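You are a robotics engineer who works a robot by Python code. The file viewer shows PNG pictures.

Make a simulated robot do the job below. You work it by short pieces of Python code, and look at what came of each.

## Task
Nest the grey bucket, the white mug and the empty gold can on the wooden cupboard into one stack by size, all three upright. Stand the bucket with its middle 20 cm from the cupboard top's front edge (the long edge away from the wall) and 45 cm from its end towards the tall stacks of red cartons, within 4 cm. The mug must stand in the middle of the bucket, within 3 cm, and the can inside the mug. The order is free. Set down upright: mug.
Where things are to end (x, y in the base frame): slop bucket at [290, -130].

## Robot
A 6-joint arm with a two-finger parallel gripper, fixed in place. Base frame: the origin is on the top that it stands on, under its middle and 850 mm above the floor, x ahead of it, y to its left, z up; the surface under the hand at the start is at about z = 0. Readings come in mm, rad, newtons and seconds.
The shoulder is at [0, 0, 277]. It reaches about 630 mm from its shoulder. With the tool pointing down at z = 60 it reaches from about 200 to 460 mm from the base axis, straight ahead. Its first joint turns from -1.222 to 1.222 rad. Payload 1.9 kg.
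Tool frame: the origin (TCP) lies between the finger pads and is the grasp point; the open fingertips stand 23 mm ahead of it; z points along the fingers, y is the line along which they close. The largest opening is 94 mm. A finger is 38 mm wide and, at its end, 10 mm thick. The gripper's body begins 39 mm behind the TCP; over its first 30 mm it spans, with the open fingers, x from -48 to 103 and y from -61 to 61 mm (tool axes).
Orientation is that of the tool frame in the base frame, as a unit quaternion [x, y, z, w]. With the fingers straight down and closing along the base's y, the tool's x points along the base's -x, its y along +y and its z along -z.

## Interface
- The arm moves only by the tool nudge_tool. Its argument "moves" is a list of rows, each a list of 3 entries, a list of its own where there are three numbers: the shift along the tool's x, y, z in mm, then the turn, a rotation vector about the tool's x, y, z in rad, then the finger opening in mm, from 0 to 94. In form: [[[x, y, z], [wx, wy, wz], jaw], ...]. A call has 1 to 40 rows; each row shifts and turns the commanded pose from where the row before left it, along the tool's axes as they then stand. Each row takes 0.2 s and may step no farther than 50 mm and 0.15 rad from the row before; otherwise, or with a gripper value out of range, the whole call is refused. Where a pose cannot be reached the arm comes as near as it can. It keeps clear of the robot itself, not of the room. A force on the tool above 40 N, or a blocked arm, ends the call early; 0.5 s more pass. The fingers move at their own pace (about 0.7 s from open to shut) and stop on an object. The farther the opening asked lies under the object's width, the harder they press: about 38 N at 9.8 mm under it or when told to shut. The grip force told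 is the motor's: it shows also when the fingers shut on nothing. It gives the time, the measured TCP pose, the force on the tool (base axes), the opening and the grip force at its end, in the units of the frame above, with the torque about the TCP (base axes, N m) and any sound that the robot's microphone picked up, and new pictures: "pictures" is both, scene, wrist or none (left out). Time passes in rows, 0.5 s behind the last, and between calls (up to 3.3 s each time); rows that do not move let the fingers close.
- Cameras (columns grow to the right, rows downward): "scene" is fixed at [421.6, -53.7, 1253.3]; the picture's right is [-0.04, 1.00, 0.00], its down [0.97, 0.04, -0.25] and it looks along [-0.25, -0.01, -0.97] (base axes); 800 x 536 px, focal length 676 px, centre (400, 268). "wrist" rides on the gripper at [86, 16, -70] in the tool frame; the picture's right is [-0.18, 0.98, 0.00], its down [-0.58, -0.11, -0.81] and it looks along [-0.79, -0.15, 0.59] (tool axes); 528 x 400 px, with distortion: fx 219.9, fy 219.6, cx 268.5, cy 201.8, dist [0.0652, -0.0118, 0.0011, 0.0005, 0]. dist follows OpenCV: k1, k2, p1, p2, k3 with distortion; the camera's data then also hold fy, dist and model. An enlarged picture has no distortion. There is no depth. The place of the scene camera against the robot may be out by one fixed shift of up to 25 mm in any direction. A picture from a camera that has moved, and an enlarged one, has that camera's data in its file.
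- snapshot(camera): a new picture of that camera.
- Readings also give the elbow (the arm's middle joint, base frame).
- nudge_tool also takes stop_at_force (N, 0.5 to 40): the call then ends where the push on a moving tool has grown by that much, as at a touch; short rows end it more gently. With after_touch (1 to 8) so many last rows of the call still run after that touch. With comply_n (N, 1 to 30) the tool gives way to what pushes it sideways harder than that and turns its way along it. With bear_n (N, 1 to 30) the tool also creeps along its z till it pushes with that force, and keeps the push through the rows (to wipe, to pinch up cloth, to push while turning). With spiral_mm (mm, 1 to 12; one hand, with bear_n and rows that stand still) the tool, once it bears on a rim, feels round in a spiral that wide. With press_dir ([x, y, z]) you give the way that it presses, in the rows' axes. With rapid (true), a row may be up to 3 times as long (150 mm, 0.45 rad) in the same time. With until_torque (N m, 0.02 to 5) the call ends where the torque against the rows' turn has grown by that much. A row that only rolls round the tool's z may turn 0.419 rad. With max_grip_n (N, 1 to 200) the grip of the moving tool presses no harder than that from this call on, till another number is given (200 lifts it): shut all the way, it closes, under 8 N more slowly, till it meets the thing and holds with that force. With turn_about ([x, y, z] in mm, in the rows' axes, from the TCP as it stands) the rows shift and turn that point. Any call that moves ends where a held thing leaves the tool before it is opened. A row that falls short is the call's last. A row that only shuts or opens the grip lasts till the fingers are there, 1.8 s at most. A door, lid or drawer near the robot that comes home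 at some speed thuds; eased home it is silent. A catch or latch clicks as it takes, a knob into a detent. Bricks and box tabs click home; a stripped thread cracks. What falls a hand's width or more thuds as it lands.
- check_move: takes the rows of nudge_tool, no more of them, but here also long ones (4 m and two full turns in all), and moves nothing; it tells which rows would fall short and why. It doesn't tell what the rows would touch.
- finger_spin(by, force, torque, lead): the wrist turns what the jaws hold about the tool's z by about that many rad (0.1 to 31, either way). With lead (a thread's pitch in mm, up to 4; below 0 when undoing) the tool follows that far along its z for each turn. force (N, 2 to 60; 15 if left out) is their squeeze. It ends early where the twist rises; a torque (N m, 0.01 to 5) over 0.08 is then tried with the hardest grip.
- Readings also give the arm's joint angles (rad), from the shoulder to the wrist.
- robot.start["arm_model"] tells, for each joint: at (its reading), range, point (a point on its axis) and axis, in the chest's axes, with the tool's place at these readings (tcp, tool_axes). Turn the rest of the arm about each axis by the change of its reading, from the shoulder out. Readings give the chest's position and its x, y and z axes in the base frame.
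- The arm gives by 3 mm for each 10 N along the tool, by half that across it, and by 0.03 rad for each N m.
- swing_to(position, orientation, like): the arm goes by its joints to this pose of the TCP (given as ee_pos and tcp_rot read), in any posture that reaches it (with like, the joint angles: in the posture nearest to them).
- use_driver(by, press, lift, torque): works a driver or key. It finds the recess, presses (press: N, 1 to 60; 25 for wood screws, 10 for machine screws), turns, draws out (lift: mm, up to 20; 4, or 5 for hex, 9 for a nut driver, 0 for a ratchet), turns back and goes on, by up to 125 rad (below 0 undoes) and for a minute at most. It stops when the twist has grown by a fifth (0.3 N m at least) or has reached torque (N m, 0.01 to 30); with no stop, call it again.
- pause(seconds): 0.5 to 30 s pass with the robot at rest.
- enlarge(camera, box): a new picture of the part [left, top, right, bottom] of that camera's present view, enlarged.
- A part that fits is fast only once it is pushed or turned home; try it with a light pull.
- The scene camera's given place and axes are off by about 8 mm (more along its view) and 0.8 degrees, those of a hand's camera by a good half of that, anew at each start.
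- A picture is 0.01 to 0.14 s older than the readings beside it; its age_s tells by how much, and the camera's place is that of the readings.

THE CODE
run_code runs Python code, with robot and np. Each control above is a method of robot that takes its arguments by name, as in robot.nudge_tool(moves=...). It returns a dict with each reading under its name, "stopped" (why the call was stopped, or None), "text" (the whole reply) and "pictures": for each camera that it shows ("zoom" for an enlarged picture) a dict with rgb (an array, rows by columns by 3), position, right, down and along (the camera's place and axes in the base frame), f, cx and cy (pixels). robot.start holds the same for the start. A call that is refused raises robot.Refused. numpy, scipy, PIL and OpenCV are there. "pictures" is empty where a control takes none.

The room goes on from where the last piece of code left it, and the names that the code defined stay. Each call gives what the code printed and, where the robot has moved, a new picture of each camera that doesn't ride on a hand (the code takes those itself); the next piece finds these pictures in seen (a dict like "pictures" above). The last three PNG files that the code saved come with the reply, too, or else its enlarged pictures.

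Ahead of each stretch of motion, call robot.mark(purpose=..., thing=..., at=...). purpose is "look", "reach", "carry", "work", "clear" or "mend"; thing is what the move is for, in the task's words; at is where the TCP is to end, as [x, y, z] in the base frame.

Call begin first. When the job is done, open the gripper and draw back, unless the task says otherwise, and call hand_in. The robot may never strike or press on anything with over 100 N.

Request:
begin()

```text
The code runs in /workdir/runs/start0.
time: 0.0
ee_pos: [348.3, -37.9, 313.7]
tcp_rot: [0.002, 1.0, 0.0, 0.0]
wrist_force: [-0.3, 0.6, -0.1]
ft_torque: [-0.01, -0.01, 0.03]
opening: 94.1
grasp_force: 0.0
joint angles: [0.108, 0.504, 0.0, 1.236, -0.508, 1.679, -0.614]
elbow: [142.5, -18.5, 492.2]
chest position: [-1.1, -0.3, 277.6]
chest axes: [[1.0, 0.0002, 0.0], [-0.0002, 1.0, 0.0], [0.0, 0.0, 1.0]]
at 0 s; pictures: scene
```

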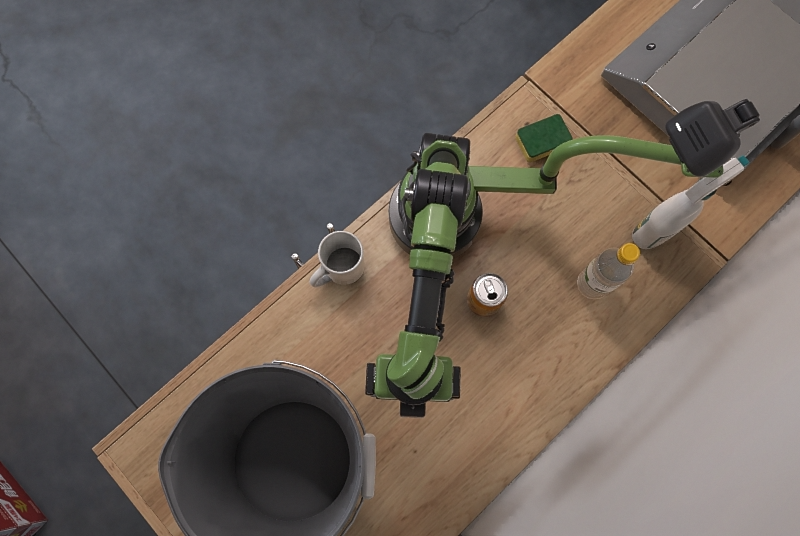

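```python
s=robot.start
for k,v in s.items():
    if k!='pictures': print(k,v)
for k,p in s['pictures'].items():
    print(k,{a:b for a,b in p.items() if a!='rgb'})
from PIL import Image
w=robot.snapshot(camera='wrist')
print(w['text'])
W0=w['pictures']['wrist']
print({a:b for a,b in W0.items() if a!='rgb'})
Image.fromarray(W0['rgb']).resize((1056,800),Image.LANCZOS).save('w0.png')
z1=robot.enlarge(camera='scene',box=[130,336,430,536])['pictures']['zoom']
Image.fromarray(z1['rgb']).save('z1.png')
z2=robot.enlarge(camera='scene',box=[280,190,530,356])['pictures']['zoom']
Image.fromarray(z2['rgb']).save('z2.png')
print({a:b for a,b in z1.items() if a!='rgb'},z1['rgb'].shape)
```

```text
stopped None
text time: 0.0
ee_pos: [348.3, -37.9, 313.7]
tcp_rot: [0.002, 1.0, 0.0, 0.0]
wrist_force: [-0.3, 0.6, -0.1]
ft_torque: [-0.01, -0.01, 0.03]
opening: 94.1
grasp_force: 0.0
joint angles: [0.108, 0.504, 0.0, 1.236, -0.508, 1.679, -0.614]
elbow: [142.5, -18.5, 492.2]
chest position: [-1.1, -0.3, 277.6]
chest axes: [[1.0, 0.0002, 0.0], [-0.0002, 1.0, 0.0], [0.0, 0.0, 1.0]]
time 0.0
ee_pos [348.3, -37.9, 313.7]
tcp_rot [0.002, 1.0, 0.0, 0.0]
wrist_force [-0.3, 0.6, -0.1]
ft_torque [-0.01, -0.01, 0.03]
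opening 94.1
grasp_force 0.0
joint angles [0.108, 0.504, 0.0, 1.236, -0.508, 1.679, -0.614]
elbow [142.5, -18.5, 492.2]
chest position [-1.1, -0.3, 277.6]
chest axes [[1.0, 0.0002, 0.0], [-0.0002, 1.0, 0.0], [0.0, 0.0, 1.0]]
arm_model {'at': [0.10838, 0.50492, 0.0, 1.23534, -0.50772, 1.67883, -0.61383], 'range': [[-1.18682, 1.18682], [-1.46608, 2.05949], [0.0, 0.0], [0.03491, 2.56563], [-2.86234, 2.86234], [-2.86234, 2.86234], [-3.00197, 3.00197]], 'point': [[0.0, 0.0, -107.0], [0.0, 0.0, 0.0], [37.2, -4.0, 67.7], [145.1, -15.8, 213.7], [212.6, -23.1, 226.8], [347.5, -37.8, 203.5], [347.5, -37.8, 143.5]], 'axis': [[0.0, 0.0, -1.0], [0.1082, 0.9941, 0.0], [0.0, 0.0, 0.0], [0.1082, 0.9941, 0.0], [0.9799, -0.1067, -0.1687], [0.5014, 0.7066, -0.4993], [0.0008, 0.0007, -1.0]], 'slides': [False, False, False, False, False, False, False], 'tcp': [347.6, -37.7, 36.5], 'tool_axes': [[-1.0, 0.0031, -0.0008], [0.0031, 1.0, 0.0007], [0.0008, 0.0007, -1.0]]}
scene {'position': array([ 421.6,  -53.7, 1253.3]), 'right': array([-0.0403,  0.9992,  0.    ]), 'down': array([ 0.9663,  0.039 , -0.2543]), 'along': array([-0.2541, -0.0102, -0.9671]), 'f': 676.0, 'cx': 400.0, 'cy': 268.0, 'age_s': 0.094}
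wrist {'position': array([261.2, -20.8, 382.9]), 'right': array([0.1872, 0.9824, 0.0015]), 'down': array([ 0.5796, -0.1116,  0.8073]), 'along': array([ 0.7931, -0.1502, -0.5902]), 'f': 219.9, 'cx': 268.5, 'cy': 201.8, 'fy': 219.6, 'dist': array([ 0.0652, -0.0118,  0.0011,  0.0005,  0.    ]), 'model': 'radial', 'age_s': 0.113}
taken
{'position': array([261.2, -20.8, 382.9]), 'right': array([0.1872, 0.9824, 0.0015]), 'down': array([ 0.5796, -0.1116,  0.8073]), 'along': array([ 0.7931, -0.1502, -0.5902]), 'f': 219.9, 'cx': 268.5, 'cy': 201.8, 'fy': 219.6, 'dist': array([ 0.0652, -0.0118,  0.0011,  0.0005,  0.    ]), 'model': 'radial', 'age_s': 0.113}
{'position': array([ 421.6,  -53.7, 1253.3]), 'right': array([-0.0403,  0.9992,  0.    ]), 'down': array([ 0.9663,  0.039 , -0.2543]), 'along': array([-0.2541, -0.0102, -0.9671]), 'f': 1802.7, 'cx': 720.0, 'cy': -178.7, 'age_s': 0.094} (536, 800, 3)
at 0 s; pictures: w0.png, z1.png, z2.png
```

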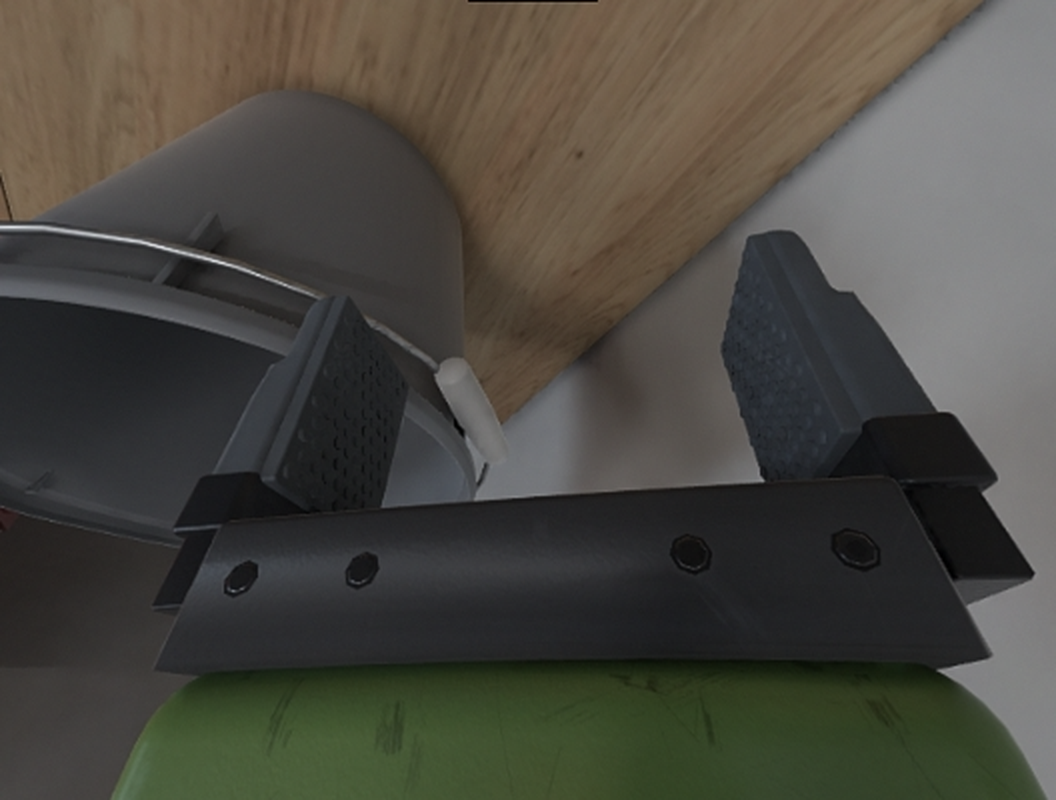

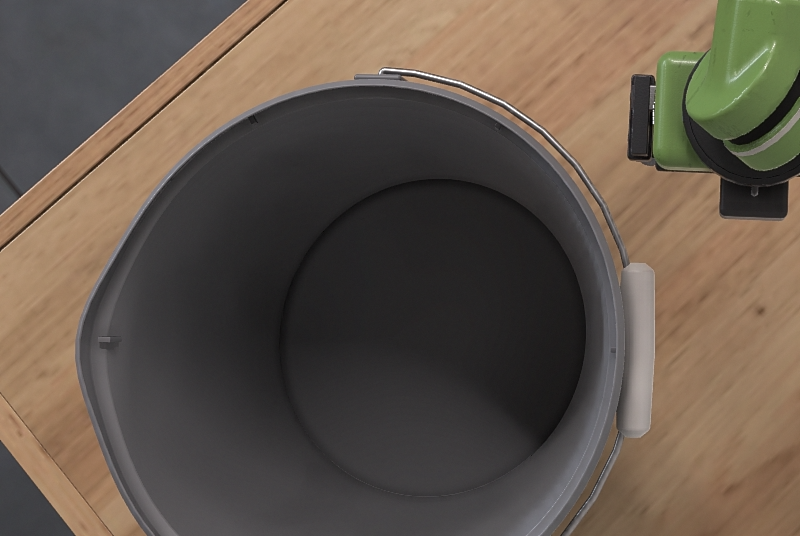

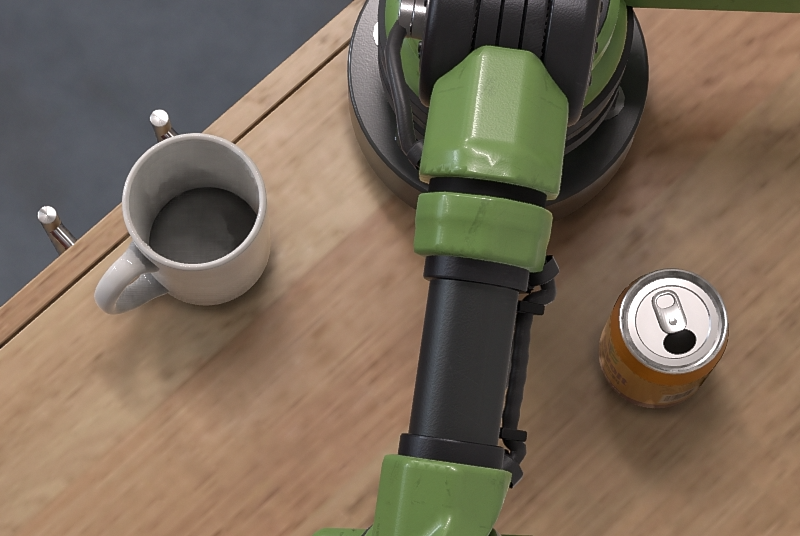

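```python
def zoom(cam,box,name):
    z=robot.enlarge(camera=cam,box=box)['pictures']['zoom']
    Image.fromarray(z['rgb']).save(name)
    return z
Zm=zoom('scene',[280,215,400,295],'zm.png')
Zc=zoom('scene',[430,255,550,335],'zc.png')
Zb=zoom('scene',[340,110,580,270],'zb.png')
for z in (Zm,Zc,Zb): print(z['f'],z['cx'],z['cy'],z['rgb'].shape)
S0=s['pictures']['scene']
import cv2
def ray(p,u,v):
    if 'dist' in p and p.get('dist') is not None:
        K=np.array([[p['f'],0,p['cx']],[0,p.get('fy',p['f']),p['cy']],[0,0,1]])
        x,y=cv2.undistortPoints(np.array([[[u,v]]],float),K,np.array(p['dist'],float))[0,0]
    else:
        x,y=(u-p['cx'])/p['f'],(v-p['cy'])/p['f']
    d=np.array(p['along'])+x*np.array(p['right'])+y*np.array(p['down'])
    return np.array(p['position'],float),d/np.linalg.norm(d)
def onz(p,u,v,z):
    o,d=ray(p,u,v); return o+d*(z-o[2])/d[2]
def proj(p,P):
    P=np.atleast_2d(P)-np.array(p['position'])
    c=np.stack([P@p['right'],P@p['down'],P@p['along']],1)
    x=c[:,0]/c[:,2];y=c[:,1]/c[:,2]
    if p.get('dist') is not None:
        k1,k2,p1,p2,k3=p['dist'];r2=x*x+y*y
        f=1+k1*r2+k2*r2**2+k3*r2**3
        x,y=x*f+2*p1*x*y+p2*(r2+2*x*x),y*f+p1*(r2+2*y*y)+2*p2*x*y
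    return np.stack([p['cx']+p['f']*x,p['cy']+p.get('fy',p['f'])*y],1)
for n,uv in dict(corner=(93,448),edge2=(524,75),endedge=(157,535),back1=(727,262),back2=(460,535),bucketbottom=(292,462)).items():
    print(n,onz(S0,*uv,0))
```

```text
4506.8 800.0 354.7 (536, 800, 3)
4506.8 -200.0 88.0 (536, 800, 3)
2253.4 200.0 528.0 (536, 800, 3)
corner [ 4.47640334e+02 -6.03064430e+02  2.27373675e-13]
edge2 [-331.32696036  173.21274303    0.        ]
endedge [ 588.36344924 -469.27015153    0.        ]
back1 [ 55.06909996 560.44512765   0.        ]
back2 [567.15682874  56.52774418   0.        ]
bucketbottom [ 457.32765384 -244.86567553    0.        ]
at 0 s; pictures: zm.png, zc.png, zb.png
```

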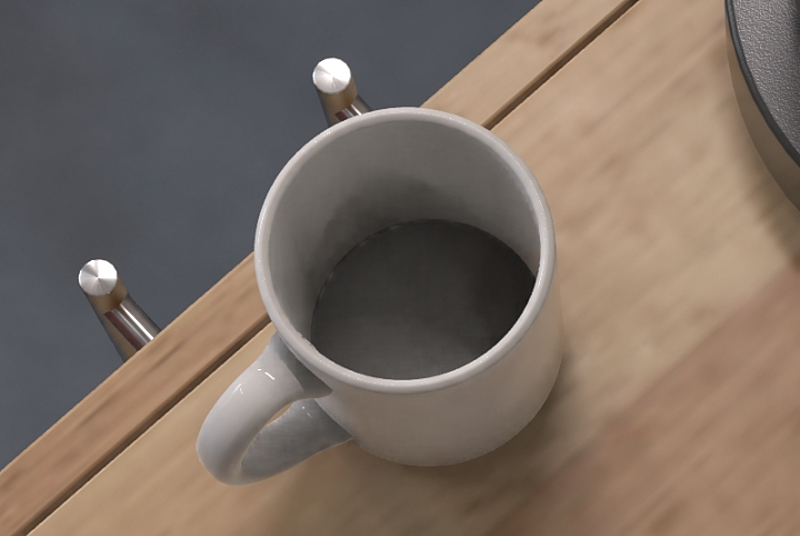

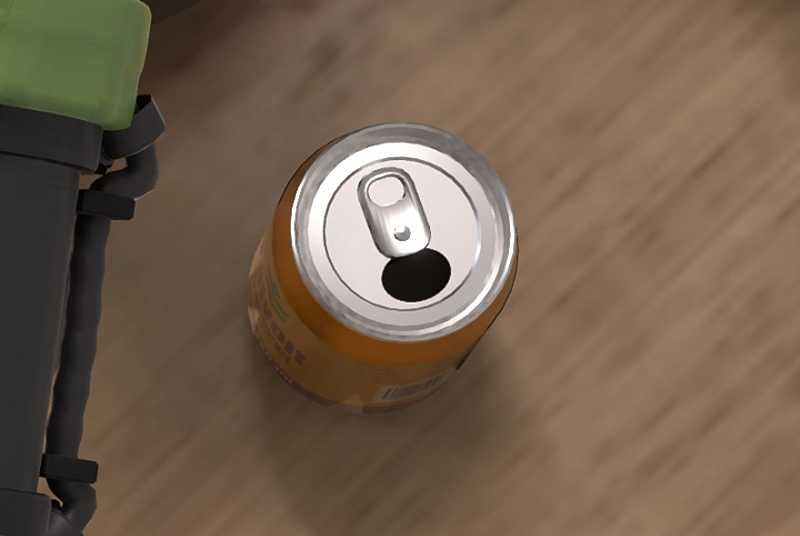

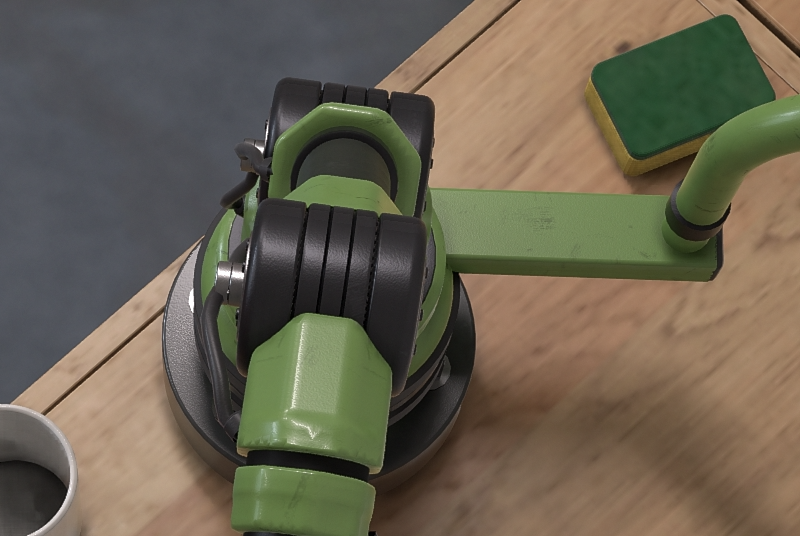

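```python
from scipy.optimize import least_squares
def fitc(p,pts,z):
    P=np.array([onz(p,u,v,z)[:2] for u,v in pts])
    r=least_squares(lambda a:np.linalg.norm(P-a[:2],axis=1)-a[2],[*P.mean(0),50])
    return np.round(r.x,1),np.round(np.abs(r.fun).max(),1)
mugrim=[(254,250),(405,107),(556,250),(400,394),(300,146),(510,148),(510,352),(296,352)]
mugbot=[(430,467),(500,447),(545,403),(380,459),(561,360)]
for z in (85,95,105): print('mug rim',z,fitc(Zm,mugrim,z))
print('mug bot',fitc(Zm,mugbot,2))
cantop=[(291,232),(403,122),(517,235),(405,344)]
canbot=[(248,300),(275,372),(360,413),(420,398),(310,400)]
for z in (105,115,122): print('can top',z,fitc(Zc,cantop,z))
print('can bot',fitc(Zc,canbot,8))
base=[(163,335),(170,385),(195,440),(230,478),(400,478),(440,440),(468,385),(476,340)]
for z in (0,15): print('base',z,fitc(Zb,base,z))
brim=[(370,80),(250,108),(165,180),(500,118),(580,195),(618,280),(624,340),(612,440),(560,530),(145,530),(110,465)]
for z in (230,250,270): print('b rim',z,fitc(z1,brim,z))
bbot=[(279,345),(435,179),(586,335),(430,496),(325,228),(540,222),(540,447),(322,450)]
print('b bot',fitc(z1,bbot,5))
Zg=zoom('scene',[350,340,476,424],'zg.png')
Zw=zoom('wrist',[0,20,300,290],'zw.png')
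Zk=zoom('scene',[60,380,240,500],'zk.png')
print({a:b for a,b in Zw.items() if a!='rgb'},Zw['rgb'].shape)
```

```text
mug rim 85 (array([  89.6, -173.9,   40.5]), np.float64(0.6))
mug rim 95 (array([  92.4, -172.8,   40.2]), np.float64(0.5))
mug rim 105 (array([  95.2, -171.8,   39.8]), np.float64(0.5))
mug bot (array([  92.1, -173.2,   38.2]), np.float64(0.1))
can top 105 (array([152.5,  93.4,  29.6]), np.float64(0.1))
can top 115 (array([154.8,  92.1,  29.4]), np.float64(0.1))
can top 122 (array([156.5,  91.2,  29.2]), np.float64(0.1))
can bot (array([150.6,  93.6,  31.6]), np.float64(0.0))
base 0 (array([-18.6,  -2.2,  91.2]), np.float64(2.7))
base 15 (array([-13.3,  -2.8,  90.1]), np.float64(2.7))
b rim 230 (array([ 456.9, -248.7,  144.7]), np.float64(1.7))
b rim 250 (array([ 456.2, -244.9,  141.9]), np.float64(1.7))
b rim 270 (array([ 455.5, -241.1,  139. ]), np.float64(1.7))
b bot (array([ 454.3, -243.9,  101.7]), np.float64(0.8))
{'position': array([261.2, -20.8, 382.9]), 'right': array([0.1872, 0.9824, 0.0015]), 'down': array([ 0.5796, -0.1116,  0.8073]), 'along': array([ 0.7931, -0.1502, -0.5902]), 'f': 333.6, 'cx': 389.3, 'cy': 266.8, 'age_s': 0.113} (399, 528, 3)
at 0 s; pictures: zg.png, zw.png, zk.png
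```

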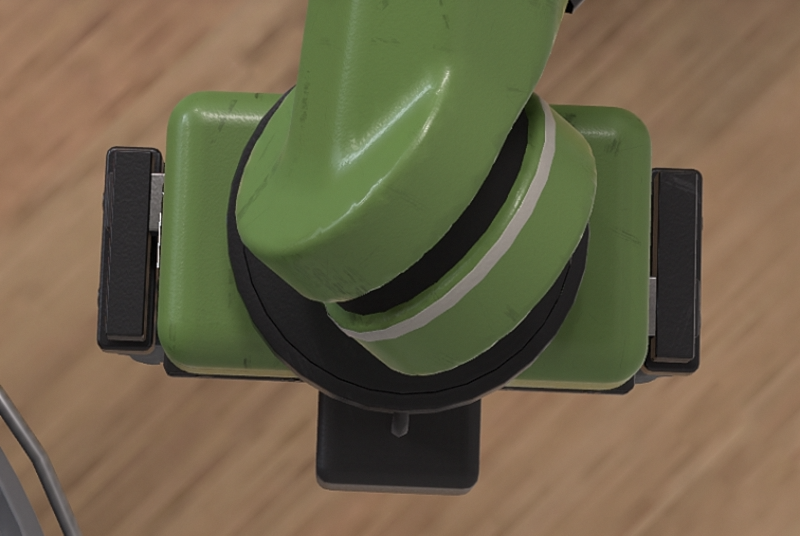

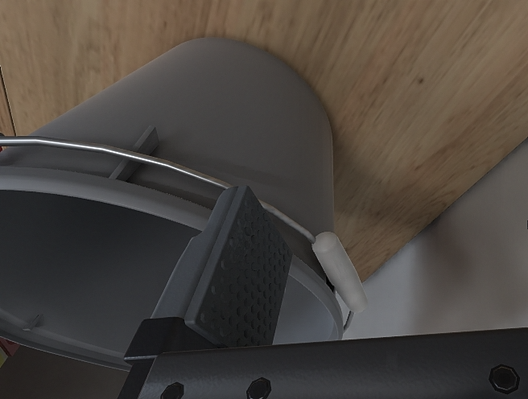

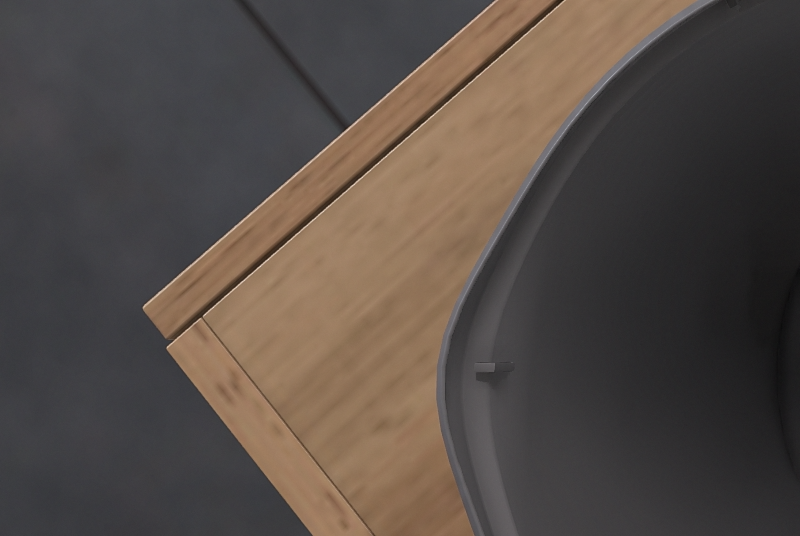

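```python
print('rails',onz(Zg,402,261,365),onz(Zg,100,250,365),onz(Zg,702,272,365),'body',onz(Zg,407,238,400), 'flange', fitc(Zg,[(228,220),(400,411),(590,250),(280,360),(540,355)],410))
big=cv2.resize(Zw['rgb'],None,fx=2.5,fy=2.5,interpolation=cv2.INTER_CUBIC)
big=np.clip(big.astype(float)*1.8,0,255).astype(np.uint8)
Image.fromarray(big).save('zwbig.png')
def circ(c,r,z,n=120):
    a=np.linspace(0,2*np.pi,n); return np.stack([c[0]+r*np.cos(a),c[1]+r*np.sin(a),np.full(n,z)],1)
def draw(img,p,P,col,sc=1):
    d=(P-np.array(p['position']))@np.array(p['along'])
    uv=proj(p,P)
    for (u,v),dd in zip(uv,d):
        if dd>5 and abs(u)<5000 and abs(v)<5000: cv2.circle(img,(int((u+.5)*sc),int((v+.5)*sc)),1,col,-1)
im=big.copy()
for c,col in (((455,-244),(255,0,0)),((468,-241),(0,255,0))):
    draw(im,Zw,circ(c,141,255,400),col,2.5);draw(im,Zw,circ(c,104,0),col,2.5)
Image.fromarray(im).save('ov.png')
# wall edge in both
print([onz(W0,u/2,v/2,0).round() for u,v in [(985,0),(800,165),(600,342),(503,425)]])
print([onz(S0,u,v,0).round() for u,v in [(727,262),(460,535)]])
```

```text
rails [339.31290981 -39.63585069 365.        ] [ 339.5759193  -101.61379514  365.        ] [339.06675164  21.8527284  365.        ] body [338.02613788 -39.36347456 400.        ] flange (array([336.9, -39.3,  35.4]), np.float64(0.3))
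[array([403., 241.,   0.]), array([487., 159.,   0.]), array([664., -18.,   0.]), array([ 822., -182.,    0.])]
[array([ 55., 560.,   0.]), array([567.,  57.,   0.])]
at 0 s; pictures: zwbig.png, ov.png
```

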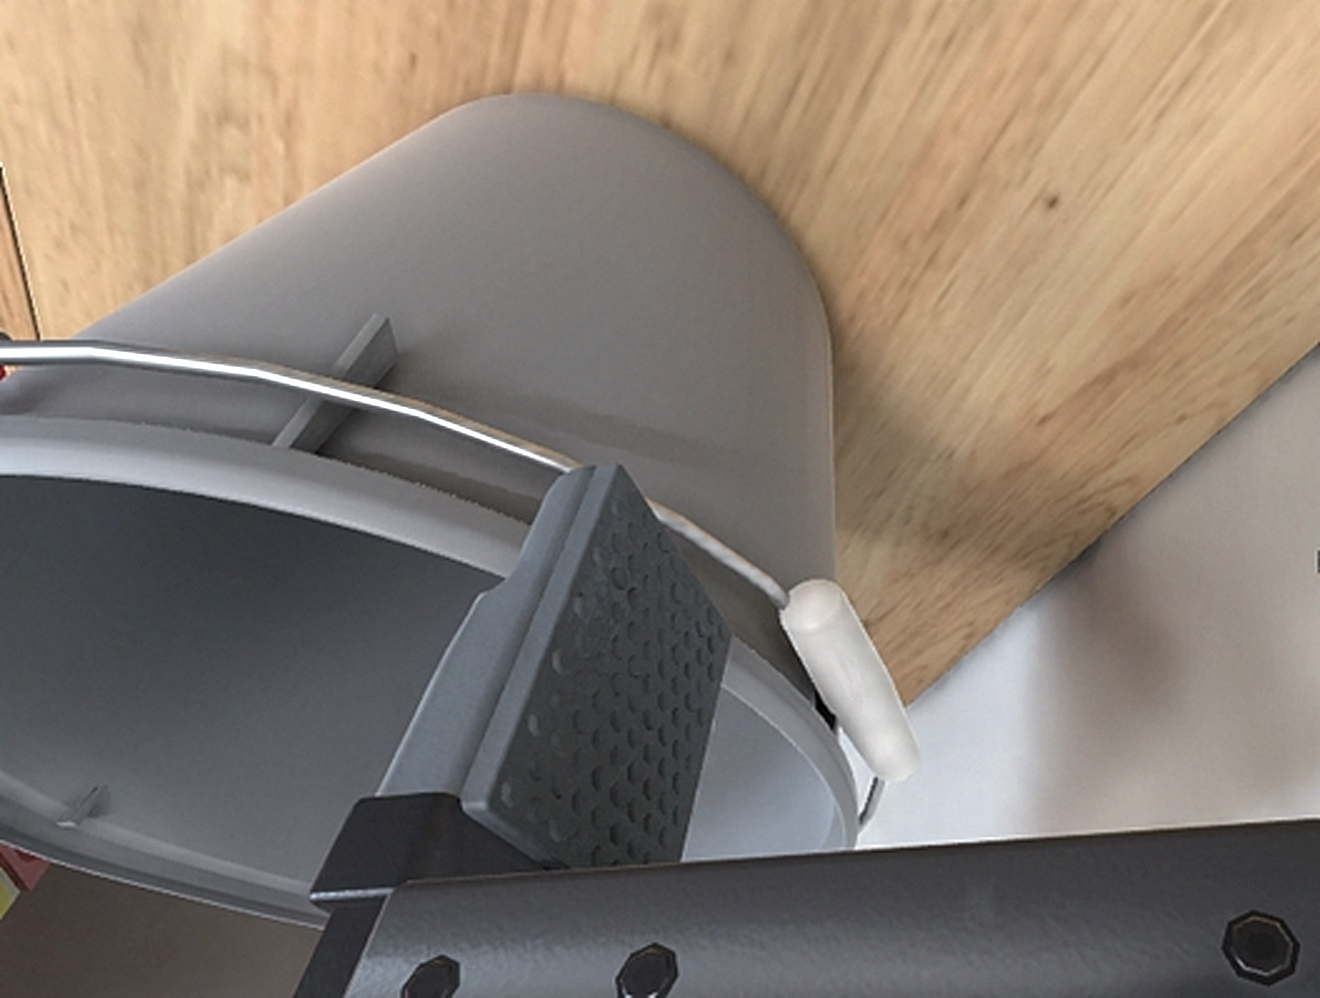

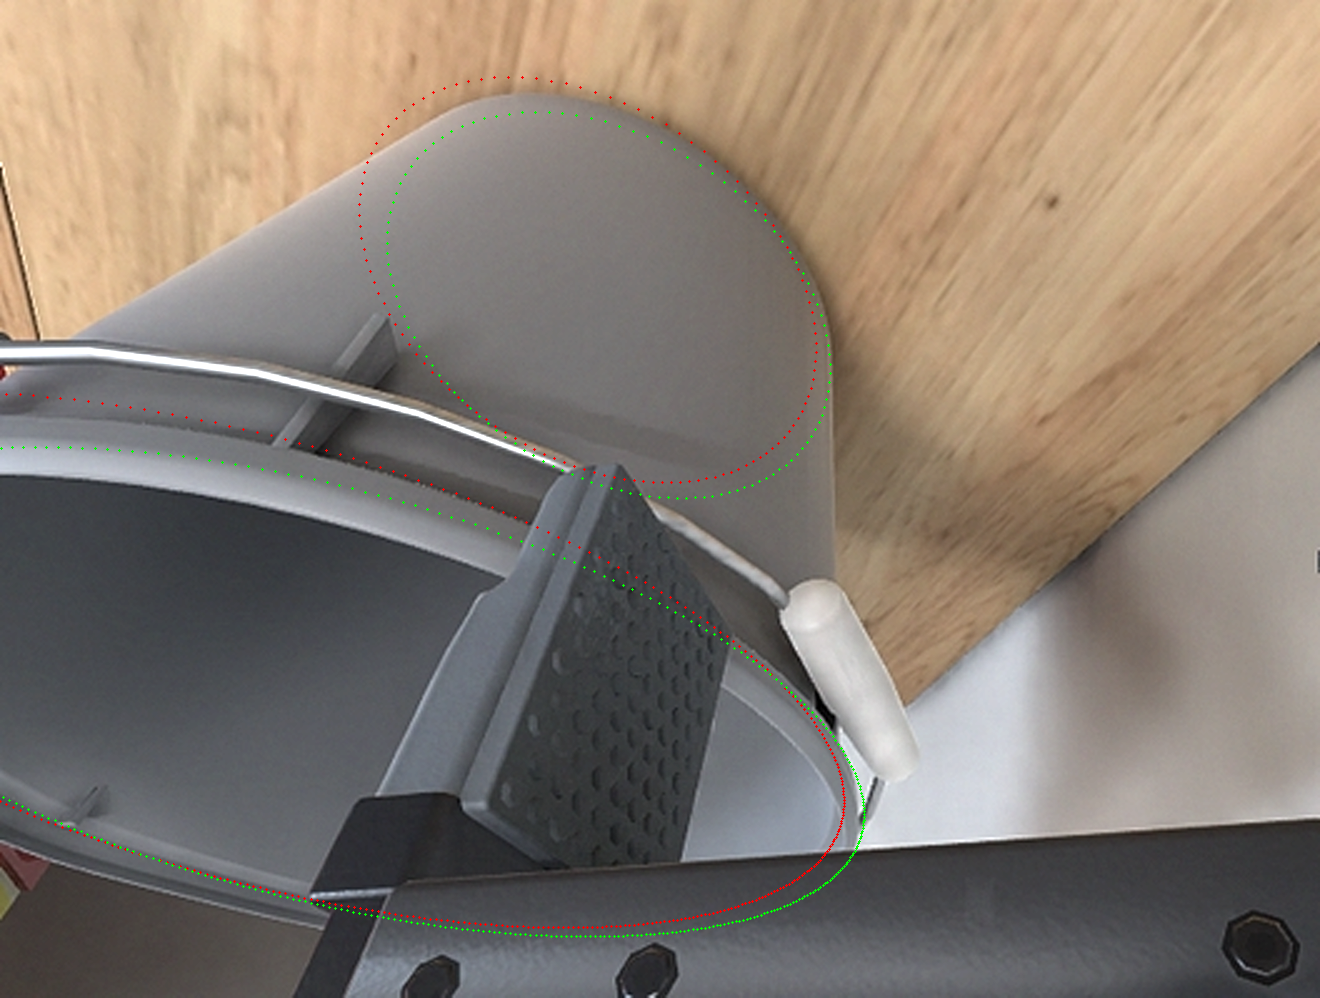

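```python
from scipy.spatial.transform import Rotation as R, Slerp
AM=s['arm_model']; CH=np.array([0,0,277.3])
def fk(q):
    Rm=np.eye(3);t=np.zeros(3);pts=[]
    for i in range(7):
        a=np.array(AM['axis'][i],float);p=np.array(AM['point'][i],float)
        pts.append(Rm@p+t+CH)
        if np.linalg.norm(a)<.5: continue
        r=R.from_rotvec(a/np.linalg.norm(a)*(q[i]-AM['at'][i])).as_matrix()
        t=t+Rm@(p-r@p);Rm=Rm@r
    return Rm@np.array(AM['tcp'])+t+CH,Rm@np.array(AM['tool_axes']).T,pts
IDX=[0,1,3,4,5,6]
def ik(P,Rt,q0):
    q0=np.array(q0,float)
    def f(x):
        q=q0.copy();q[IDX]=x;p,r,_=fk(q)
        return np.r_[p-P,200*R.from_matrix(r@Rt.T).as_rotvec(),0.01*(x-q0[IDX])]
    r=least_squares(f,q0[IDX]);q=q0.copy();q[IDX]=r.x
    return q,np.linalg.norm(r.fun[:6])
def ori(th,ty=0,tx=0):
    # th: heading of tool x (deg); ty>0 leans the wrist away from the camera side; tx about tool x
    t=np.radians(th);x=np.array([np.cos(t),np.sin(t),0]);z=np.array([0,0,-1.]);y=np.cross(z,x)
    return np.stack([x,y,z],1)@R.from_rotvec([0,np.radians(ty),0]).as_matrix()@R.from_rotvec([np.radians(tx),0,0]).as_matrix()
np.set_printoptions(precision=2,suppress=True,linewidth=150)
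q0=s['joint angles']
for nm,P,o in [('can v',(168,95,105),ori(180)),('can t',(168,95,105),ori(180,8)),('can up',(168,95,220),ori(180)),('mug v',(107,-171,110),ori(180)),('mug v',(107,-171,85),ori(180)),('mug v',(107,-171,70),ori(180)),('mug t',(107,-171,110),ori(180,8))]:
    q=q0
    for k in np.linspace(0.2,1,5):
        q,e=ik(np.array(P)*k+(1-k)*np.array(s['ee_pos']),o,q)
    print(nm,q,round(e,2),fk(q)[2][5])
def up(z,box,sc,name,g=1.0):
    a=z['rgb'][box[1]:box[3],box[0]:box[2]]
    a=cv2.resize(a,None,fx=sc,fy=sc,interpolation=cv2.INTER_CUBIC)
    a=(255*(a/255.)**(1/g)).astype(np.uint8)
    Image.fromarray(a).save(name);return a
im=up(Zc,[0,0,800,536],2,'c.png',1.6)
for h,col in ((115,(255,0,0)),(100,(0,255,0))):
    c=fitc(Zc,cantop,h)[0]
    draw(im,Zc,circ(c,33,8),col,2);draw(im,Zc,circ(c,33,h-13),col,2)
Image.fromarray(im[180:900,420:1140]).resize((1080,1080),Image.LANCZOS).save('c.png')
im=up(Zm,[0,0,800,536],2,'m.png',1.6)
for h,col in ((95,(255,0,0)),):
    c=fitc(Zm,mugrim,h)[0]
    draw(im,Zm,circ(c,40,3),col,2);draw(im,Zm,circ(c,36,h),col,2);draw(im,Zm,circ(c,36,7),(0,255,0),2)
Image.fromarray(im[150:1000,350:1200]).save('m.png')
```

```text
can v [-0.51  0.61  0.    2.53 -0.    0.01  0.52] 0.0 [167.97  95.04 272.  ]
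can t [-0.46  0.64  0.    2.42  0.23  0.25  0.11] 0.0 [191.24  95.04 270.38]
can up [-0.51  0.1   0.    2.38 -0.2   0.77  0.31] 0.0 [167.98  95.04 387.  ]
mug v [ 1.01  0.59  0.    2.48 -0.02  0.08 -1.03] 0.0 [ 107.05 -171.01  277.  ]
mug v [ 1.01  0.72  0.    2.47  0.01 -0.06 -1.  ] 0.0 [ 107.05 -171.    252.  ]
mug v [ 1.01  0.79  0.    2.46  0.03 -0.13 -0.98] 0.0 [ 107.05 -171.    237.  ]
mug t [ 0.92  0.61  0.    2.42 -0.58  0.26 -0.47] 0.0 [ 130.27 -170.98  275.37]
at 0 s; pictures: c.png, m.png
```

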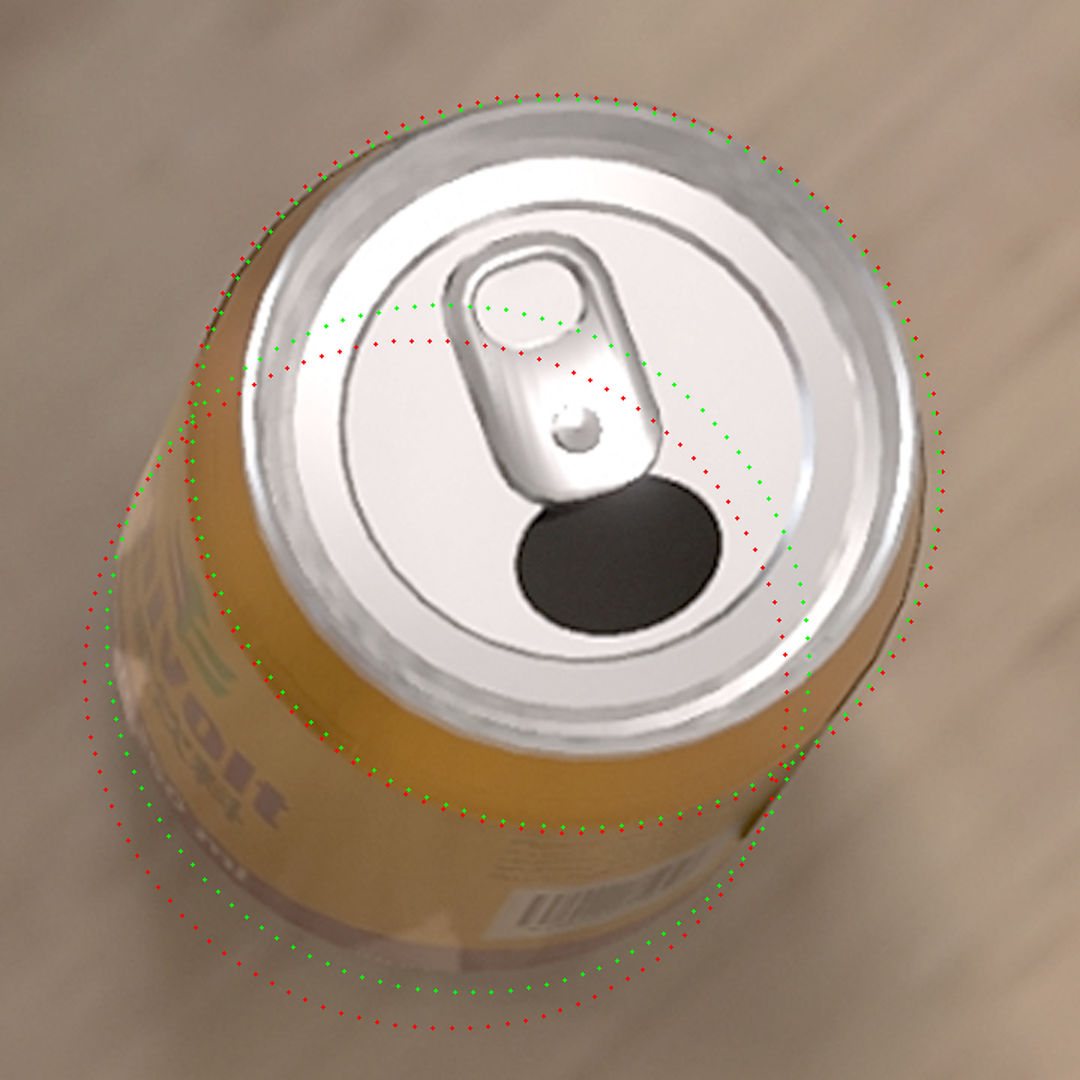

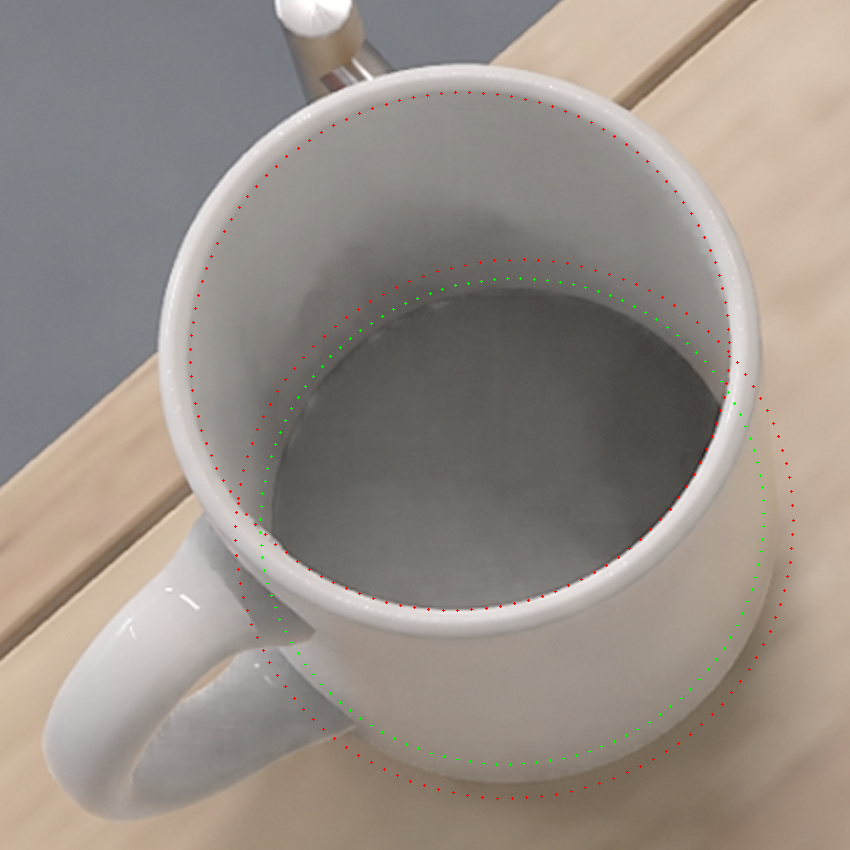

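```python
last=s
def pose(r=None):
    r=r or last
    return np.array(r['ee_pos'],float),R.from_quat(r['tcp_rot']).as_matrix()
def rows_for(wps,jaw,step=35,astep=0.11,start=None,blend=40,ease=True,jaw0=None,jaw_from=0):
    """wps: list of (P,Rm); corners are rounded, speed eased"""
    P0,R0=start or pose()
    Ps=np.array([P0]+[np.array(w[0],float) for w in wps]);Rs=R.from_matrix([R0]+[w[1] for w in wps])
    L=[max(np.linalg.norm(Ps[i+1]-Ps[i]),(Rs[i].inv()*Rs[i+1]).magnitude()*step/astep,1e-3) for i in range(len(wps))]
    S=np.r_[0,np.cumsum(L)];T=S[-1];sl=Slerp(S,Rs)
    def at(u):
        h=min(blend,u,T-u)
        us=np.clip(np.linspace(u-h,u+h,21),0,T)
        return np.array([np.interp(us,S,Ps[:,k]).mean() for k in range(3)]),sl(us).mean().as_matrix()
    n=1
    while True:
        wv=np.array([min(1,(i+.7)/2.5,(n-i-.4)/3) if ease else 1 for i in range(n)])
        if T/wv.sum()<=step: break
        n+=1
    U=np.cumsum(wv)/wv.sum()*T
    rows=[];pp,rp=P0,R0;tr=[]
    for i,u in enumerate(U):
        p,r=at(min(u,T))
        j=jaw if (jaw0 is None or u/T>=jaw_from) else jaw0
        rows.append([(rp.T@(p-pp)).tolist(),R.from_matrix(rp.T@r).as_rotvec().tolist(),float(j)])
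        pp,rp=p,r;tr.append((p,r))
    return rows,tr
def go(rows,**k):
    global last
    last=robot.nudge_tool(moves=rows,**k);print(last['text'].split('elbow')[0],'stopped:',last['stopped'])
    return last
def jtrace(tr,q=None):
    q=q if q is not None else last['joint angles']
    for p,r in tr:
        q,e=ik(p,r,q);print(p.round(),q,round(e,1))
    return q
Oc=ori(180,5)
rows,tr=rows_for([((175,90,205),Oc),((164,96,150),Oc)],94)
r2,_=rows_for([((164,96,102),Oc)],94,start=tr[-1])
c=robot.check_move(moves=rows+r2);print(len(rows),c['text'])
jtrace(tr)
```

```text
11 every row is in reach
[341. -33. 309.] [ 0.1   0.48  0.    1.3  -0.49  1.63 -0.58] 0.0
[324. -20. 299.] [ 0.06  0.42  0.    1.46 -0.44  1.52 -0.5 ] 0.0
[299.  -2. 283.] [ 0.01  0.34  0.    1.66 -0.39  1.38 -0.39] 0.0
[274.  17. 267.] [-0.06  0.28  0.    1.83 -0.34  1.25 -0.29] 0.0
[249.  35. 252.] [-0.14  0.24  0.    1.98 -0.3   1.14 -0.18] 0.0
[224.  54. 236.] [-0.22  0.21  0.    2.12 -0.25  1.02 -0.06] 0.0
[200.  72. 220.] [-0.33  0.2   0.    2.24 -0.2   0.9   0.06] 0.0
[180.  86. 199.] [-0.42  0.23  0.    2.34 -0.14  0.75  0.18] 0.0
[169.  93. 175.] [-0.47  0.3   0.    2.41 -0.07  0.58  0.25] 0.0
[165.  95. 157.] [-0.49  0.38  0.    2.45 -0.01  0.46  0.27] 0.0
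[164.  96. 150.] [-0.49  0.41  0.    2.46  0.01  0.41  0.28] 0.0
at 0 s; pictures: scene
```

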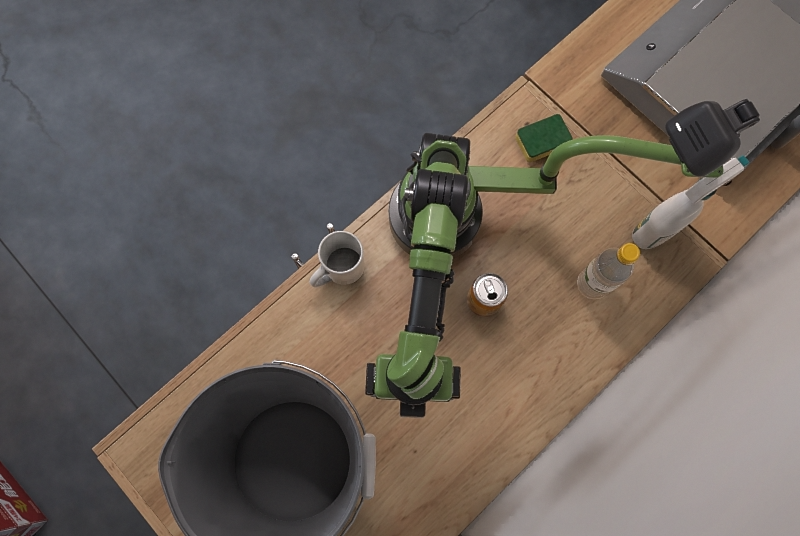

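```python
robot.mark(purpose='reach',thing='gold can',at=[164,96,105])
r=go(rows,pictures='both')
W1=r['pictures']['wrist'];P1=pose()
Image.fromarray(W1['rgb']).resize((1056,800),Image.LANCZOS).save('w.png')
Z1=zoom('wrist',[130,0,420,220],'z.png')
up(Z1,[0,0,528,400],2,'z.png',1.3)
print({a:b for a,b in Z1.items() if a!='rgb'})
```

```text
time: 2.8
ee_pos: [162.2, 97.0, 150.1]
tcp_rot: [0.001, 0.999, -0.001, -0.044]
wrist_force: [-0.3, 0.6, 0.3]
ft_torque: [0.01, 0.02, 0.02]
opening: 94.1
grasp_force: 0.0
joint angles: [-0.504, 0.407, 0.0, 2.461, 0.01, 0.41, 0.295]
 stopped: None
{'position': array([ 84.2, 113.7, 226.7]), 'right': array([ 0.18,  0.98, -0.02]), 'down': array([ 0.65, -0.11,  0.75]), 'along': array([ 0.74, -0.15, -0.66]), 'f': 410.6, 'cx': 252.8, 'cy': 362.3, 'age_s': 0.092}
at 3 s; pictures: scene, w.png, z.png
```

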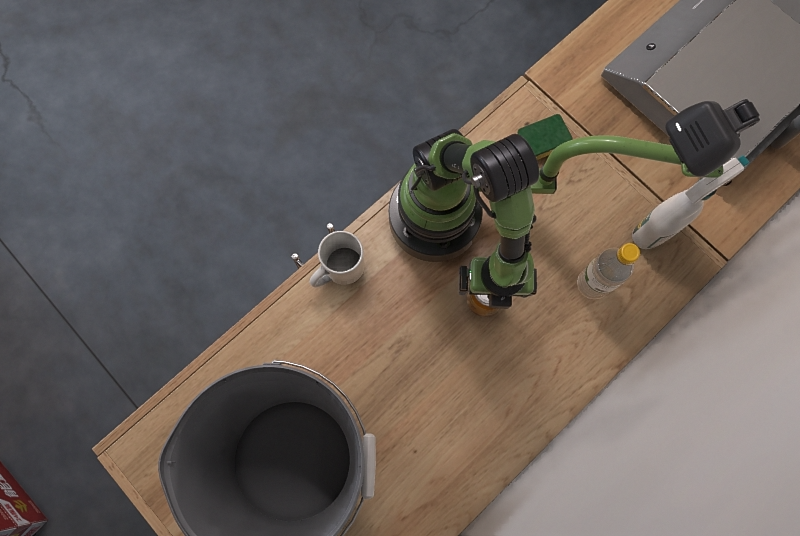

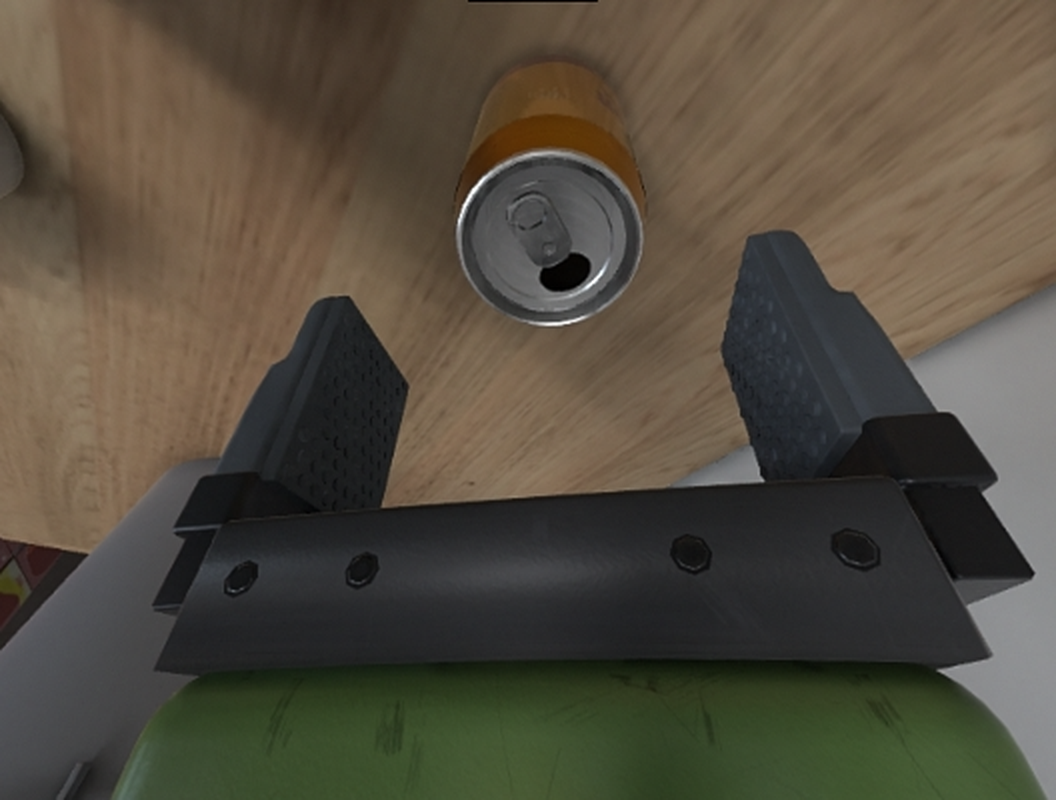

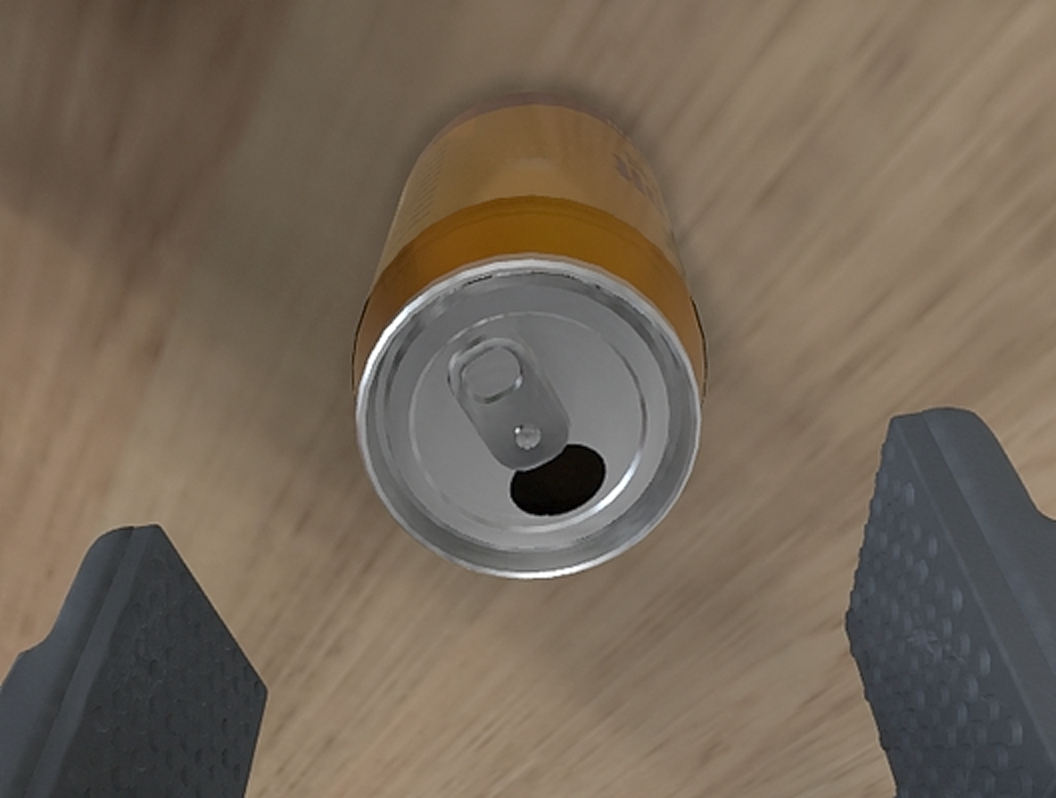

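```python
h2=lambda L,sc=2:[((u+.5)/sc-.5,(v+.5)/sc-.5) for u,v in L]
ct=h2([(356,415),(528,255),(702,415),(530,580),(403,305),(655,305),(652,528),(405,527)])
cb=h2([(530,92),(470,107),(430,145),(600,113),(640,155)])
for z in (85,90,95,100,105): print(z,fitc(Z1,ct,z),fitc(Zc,cantop,z))
for z in (4,8):print('bot',fitc(Z1,cb,z))
p,Rm=P1
tips=np.array([[19,47,23],[-19,47,23],[19,-47,23],[-19,-47,23]])
print(proj(Z1,p+tips@Rm.T)*2)
obs=h2([(892,418),(846,625),(160,526),(267,692)])
for (u,v) in obs:
    o,d=ray(Z1,u,v);o=Rm.T@(o-p);d=Rm.T@d
    print(o,o+d*(23-o[2])/d[2])
Zs=zoom('scene',[380,190,560,320],'zs.png')
```

```text
85 (array([164.4, 100.3,  32.2]), np.float64(0.6)) (array([147.8,  96. ,  30.1]), np.float64(0.1))
90 (array([161.5, 100.8,  31.1]), np.float64(0.6)) (array([149. ,  95.3,  30. ]), np.float64(0.1))
95 (array([158.7, 101.2,  29.9]), np.float64(0.6)) (array([150.1,  94.7,  29.9]), np.float64(0.1))
100 (array([155.9, 101.7,  28.8]), np.float64(0.6)) (array([151.3,  94.1,  29.8]), np.float64(0.1))
105 (array([153.1, 102.2,  27.6]), np.float64(0.6)) (array([152.5,  93.4,  29.6]), np.float64(0.1))
bot (array([159.6, 101.3,  32.3]), np.float64(0.2))
bot (array([158.3, 101.6,  31.7]), np.float64(0.2))
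[[844.4  402.82]
 [810.49 613.27]
 [149.18 513.84]
 [261.99 681.33]]
[ 84.47  16.39 -69.48] [15.78 53.15 23.  ]
[ 84.47  16.39 -69.48] [-22.77  52.93  23.  ]
[ 84.47  16.39 -69.48] [ 16.81 -46.64  23.  ]
[ 84.47  16.39 -69.48] [-21.88 -47.41  23.  ]
at 3 s; pictures: zs.png
```

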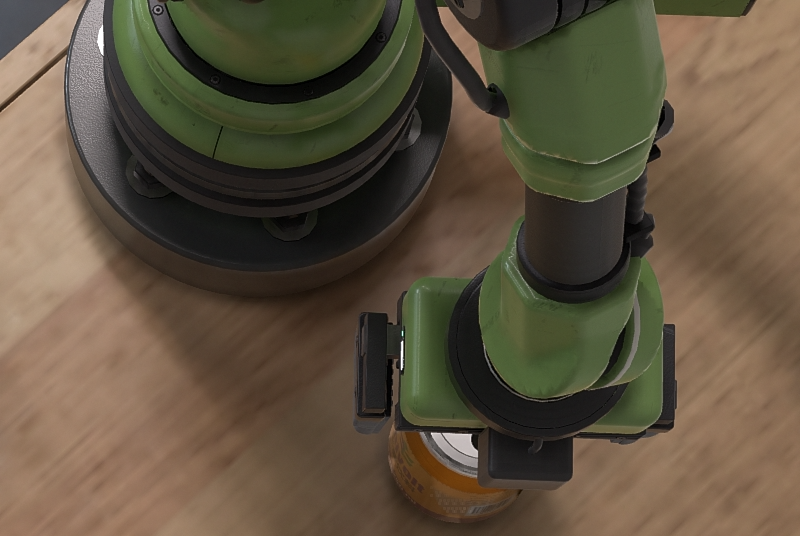

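```python
print(fk(s['joint angles'])[0],fk(last['joint angles'])[0])
def rect(p,x0,x1,y0,y1,res=1.5,z=0):
    xs=np.arange(x0,x1,res);ys=np.arange(y0,y1,res)
    X,Y=np.meshgrid(xs,ys,indexing='ij')
    P=np.stack([X.ravel(),Y.ravel(),np.full(X.size,z)],1)
    uv=proj(p,P).astype(np.float32)
    Q=P-p['position'];d=Q@p['along'];bad=d<0.45*np.linalg.norm(Q,axis=1)
    uv[bad]=-10
    return cv2.remap(p['rgb'],uv[:,0].reshape(X.shape),uv[:,1].reshape(X.shape),cv2.INTER_CUBIC)
St=zoom('scene',[240,230,660,511],'t.png')
box=(50,600,-250,350)
A=rect(St,*box);B=rect(W0,*box);C=rect(W1,*box)
Image.fromarray(np.hstack([A,np.clip(B*1.4,0,255).astype(np.uint8),np.clip(C*1.4,0,255).astype(np.uint8)])).resize((1800,550),Image.LANCZOS).save('t.png')
```

```text
[347.44 -37.58 313.99] [162.6   97.2  149.58]
at 3 s; pictures: t.png
```

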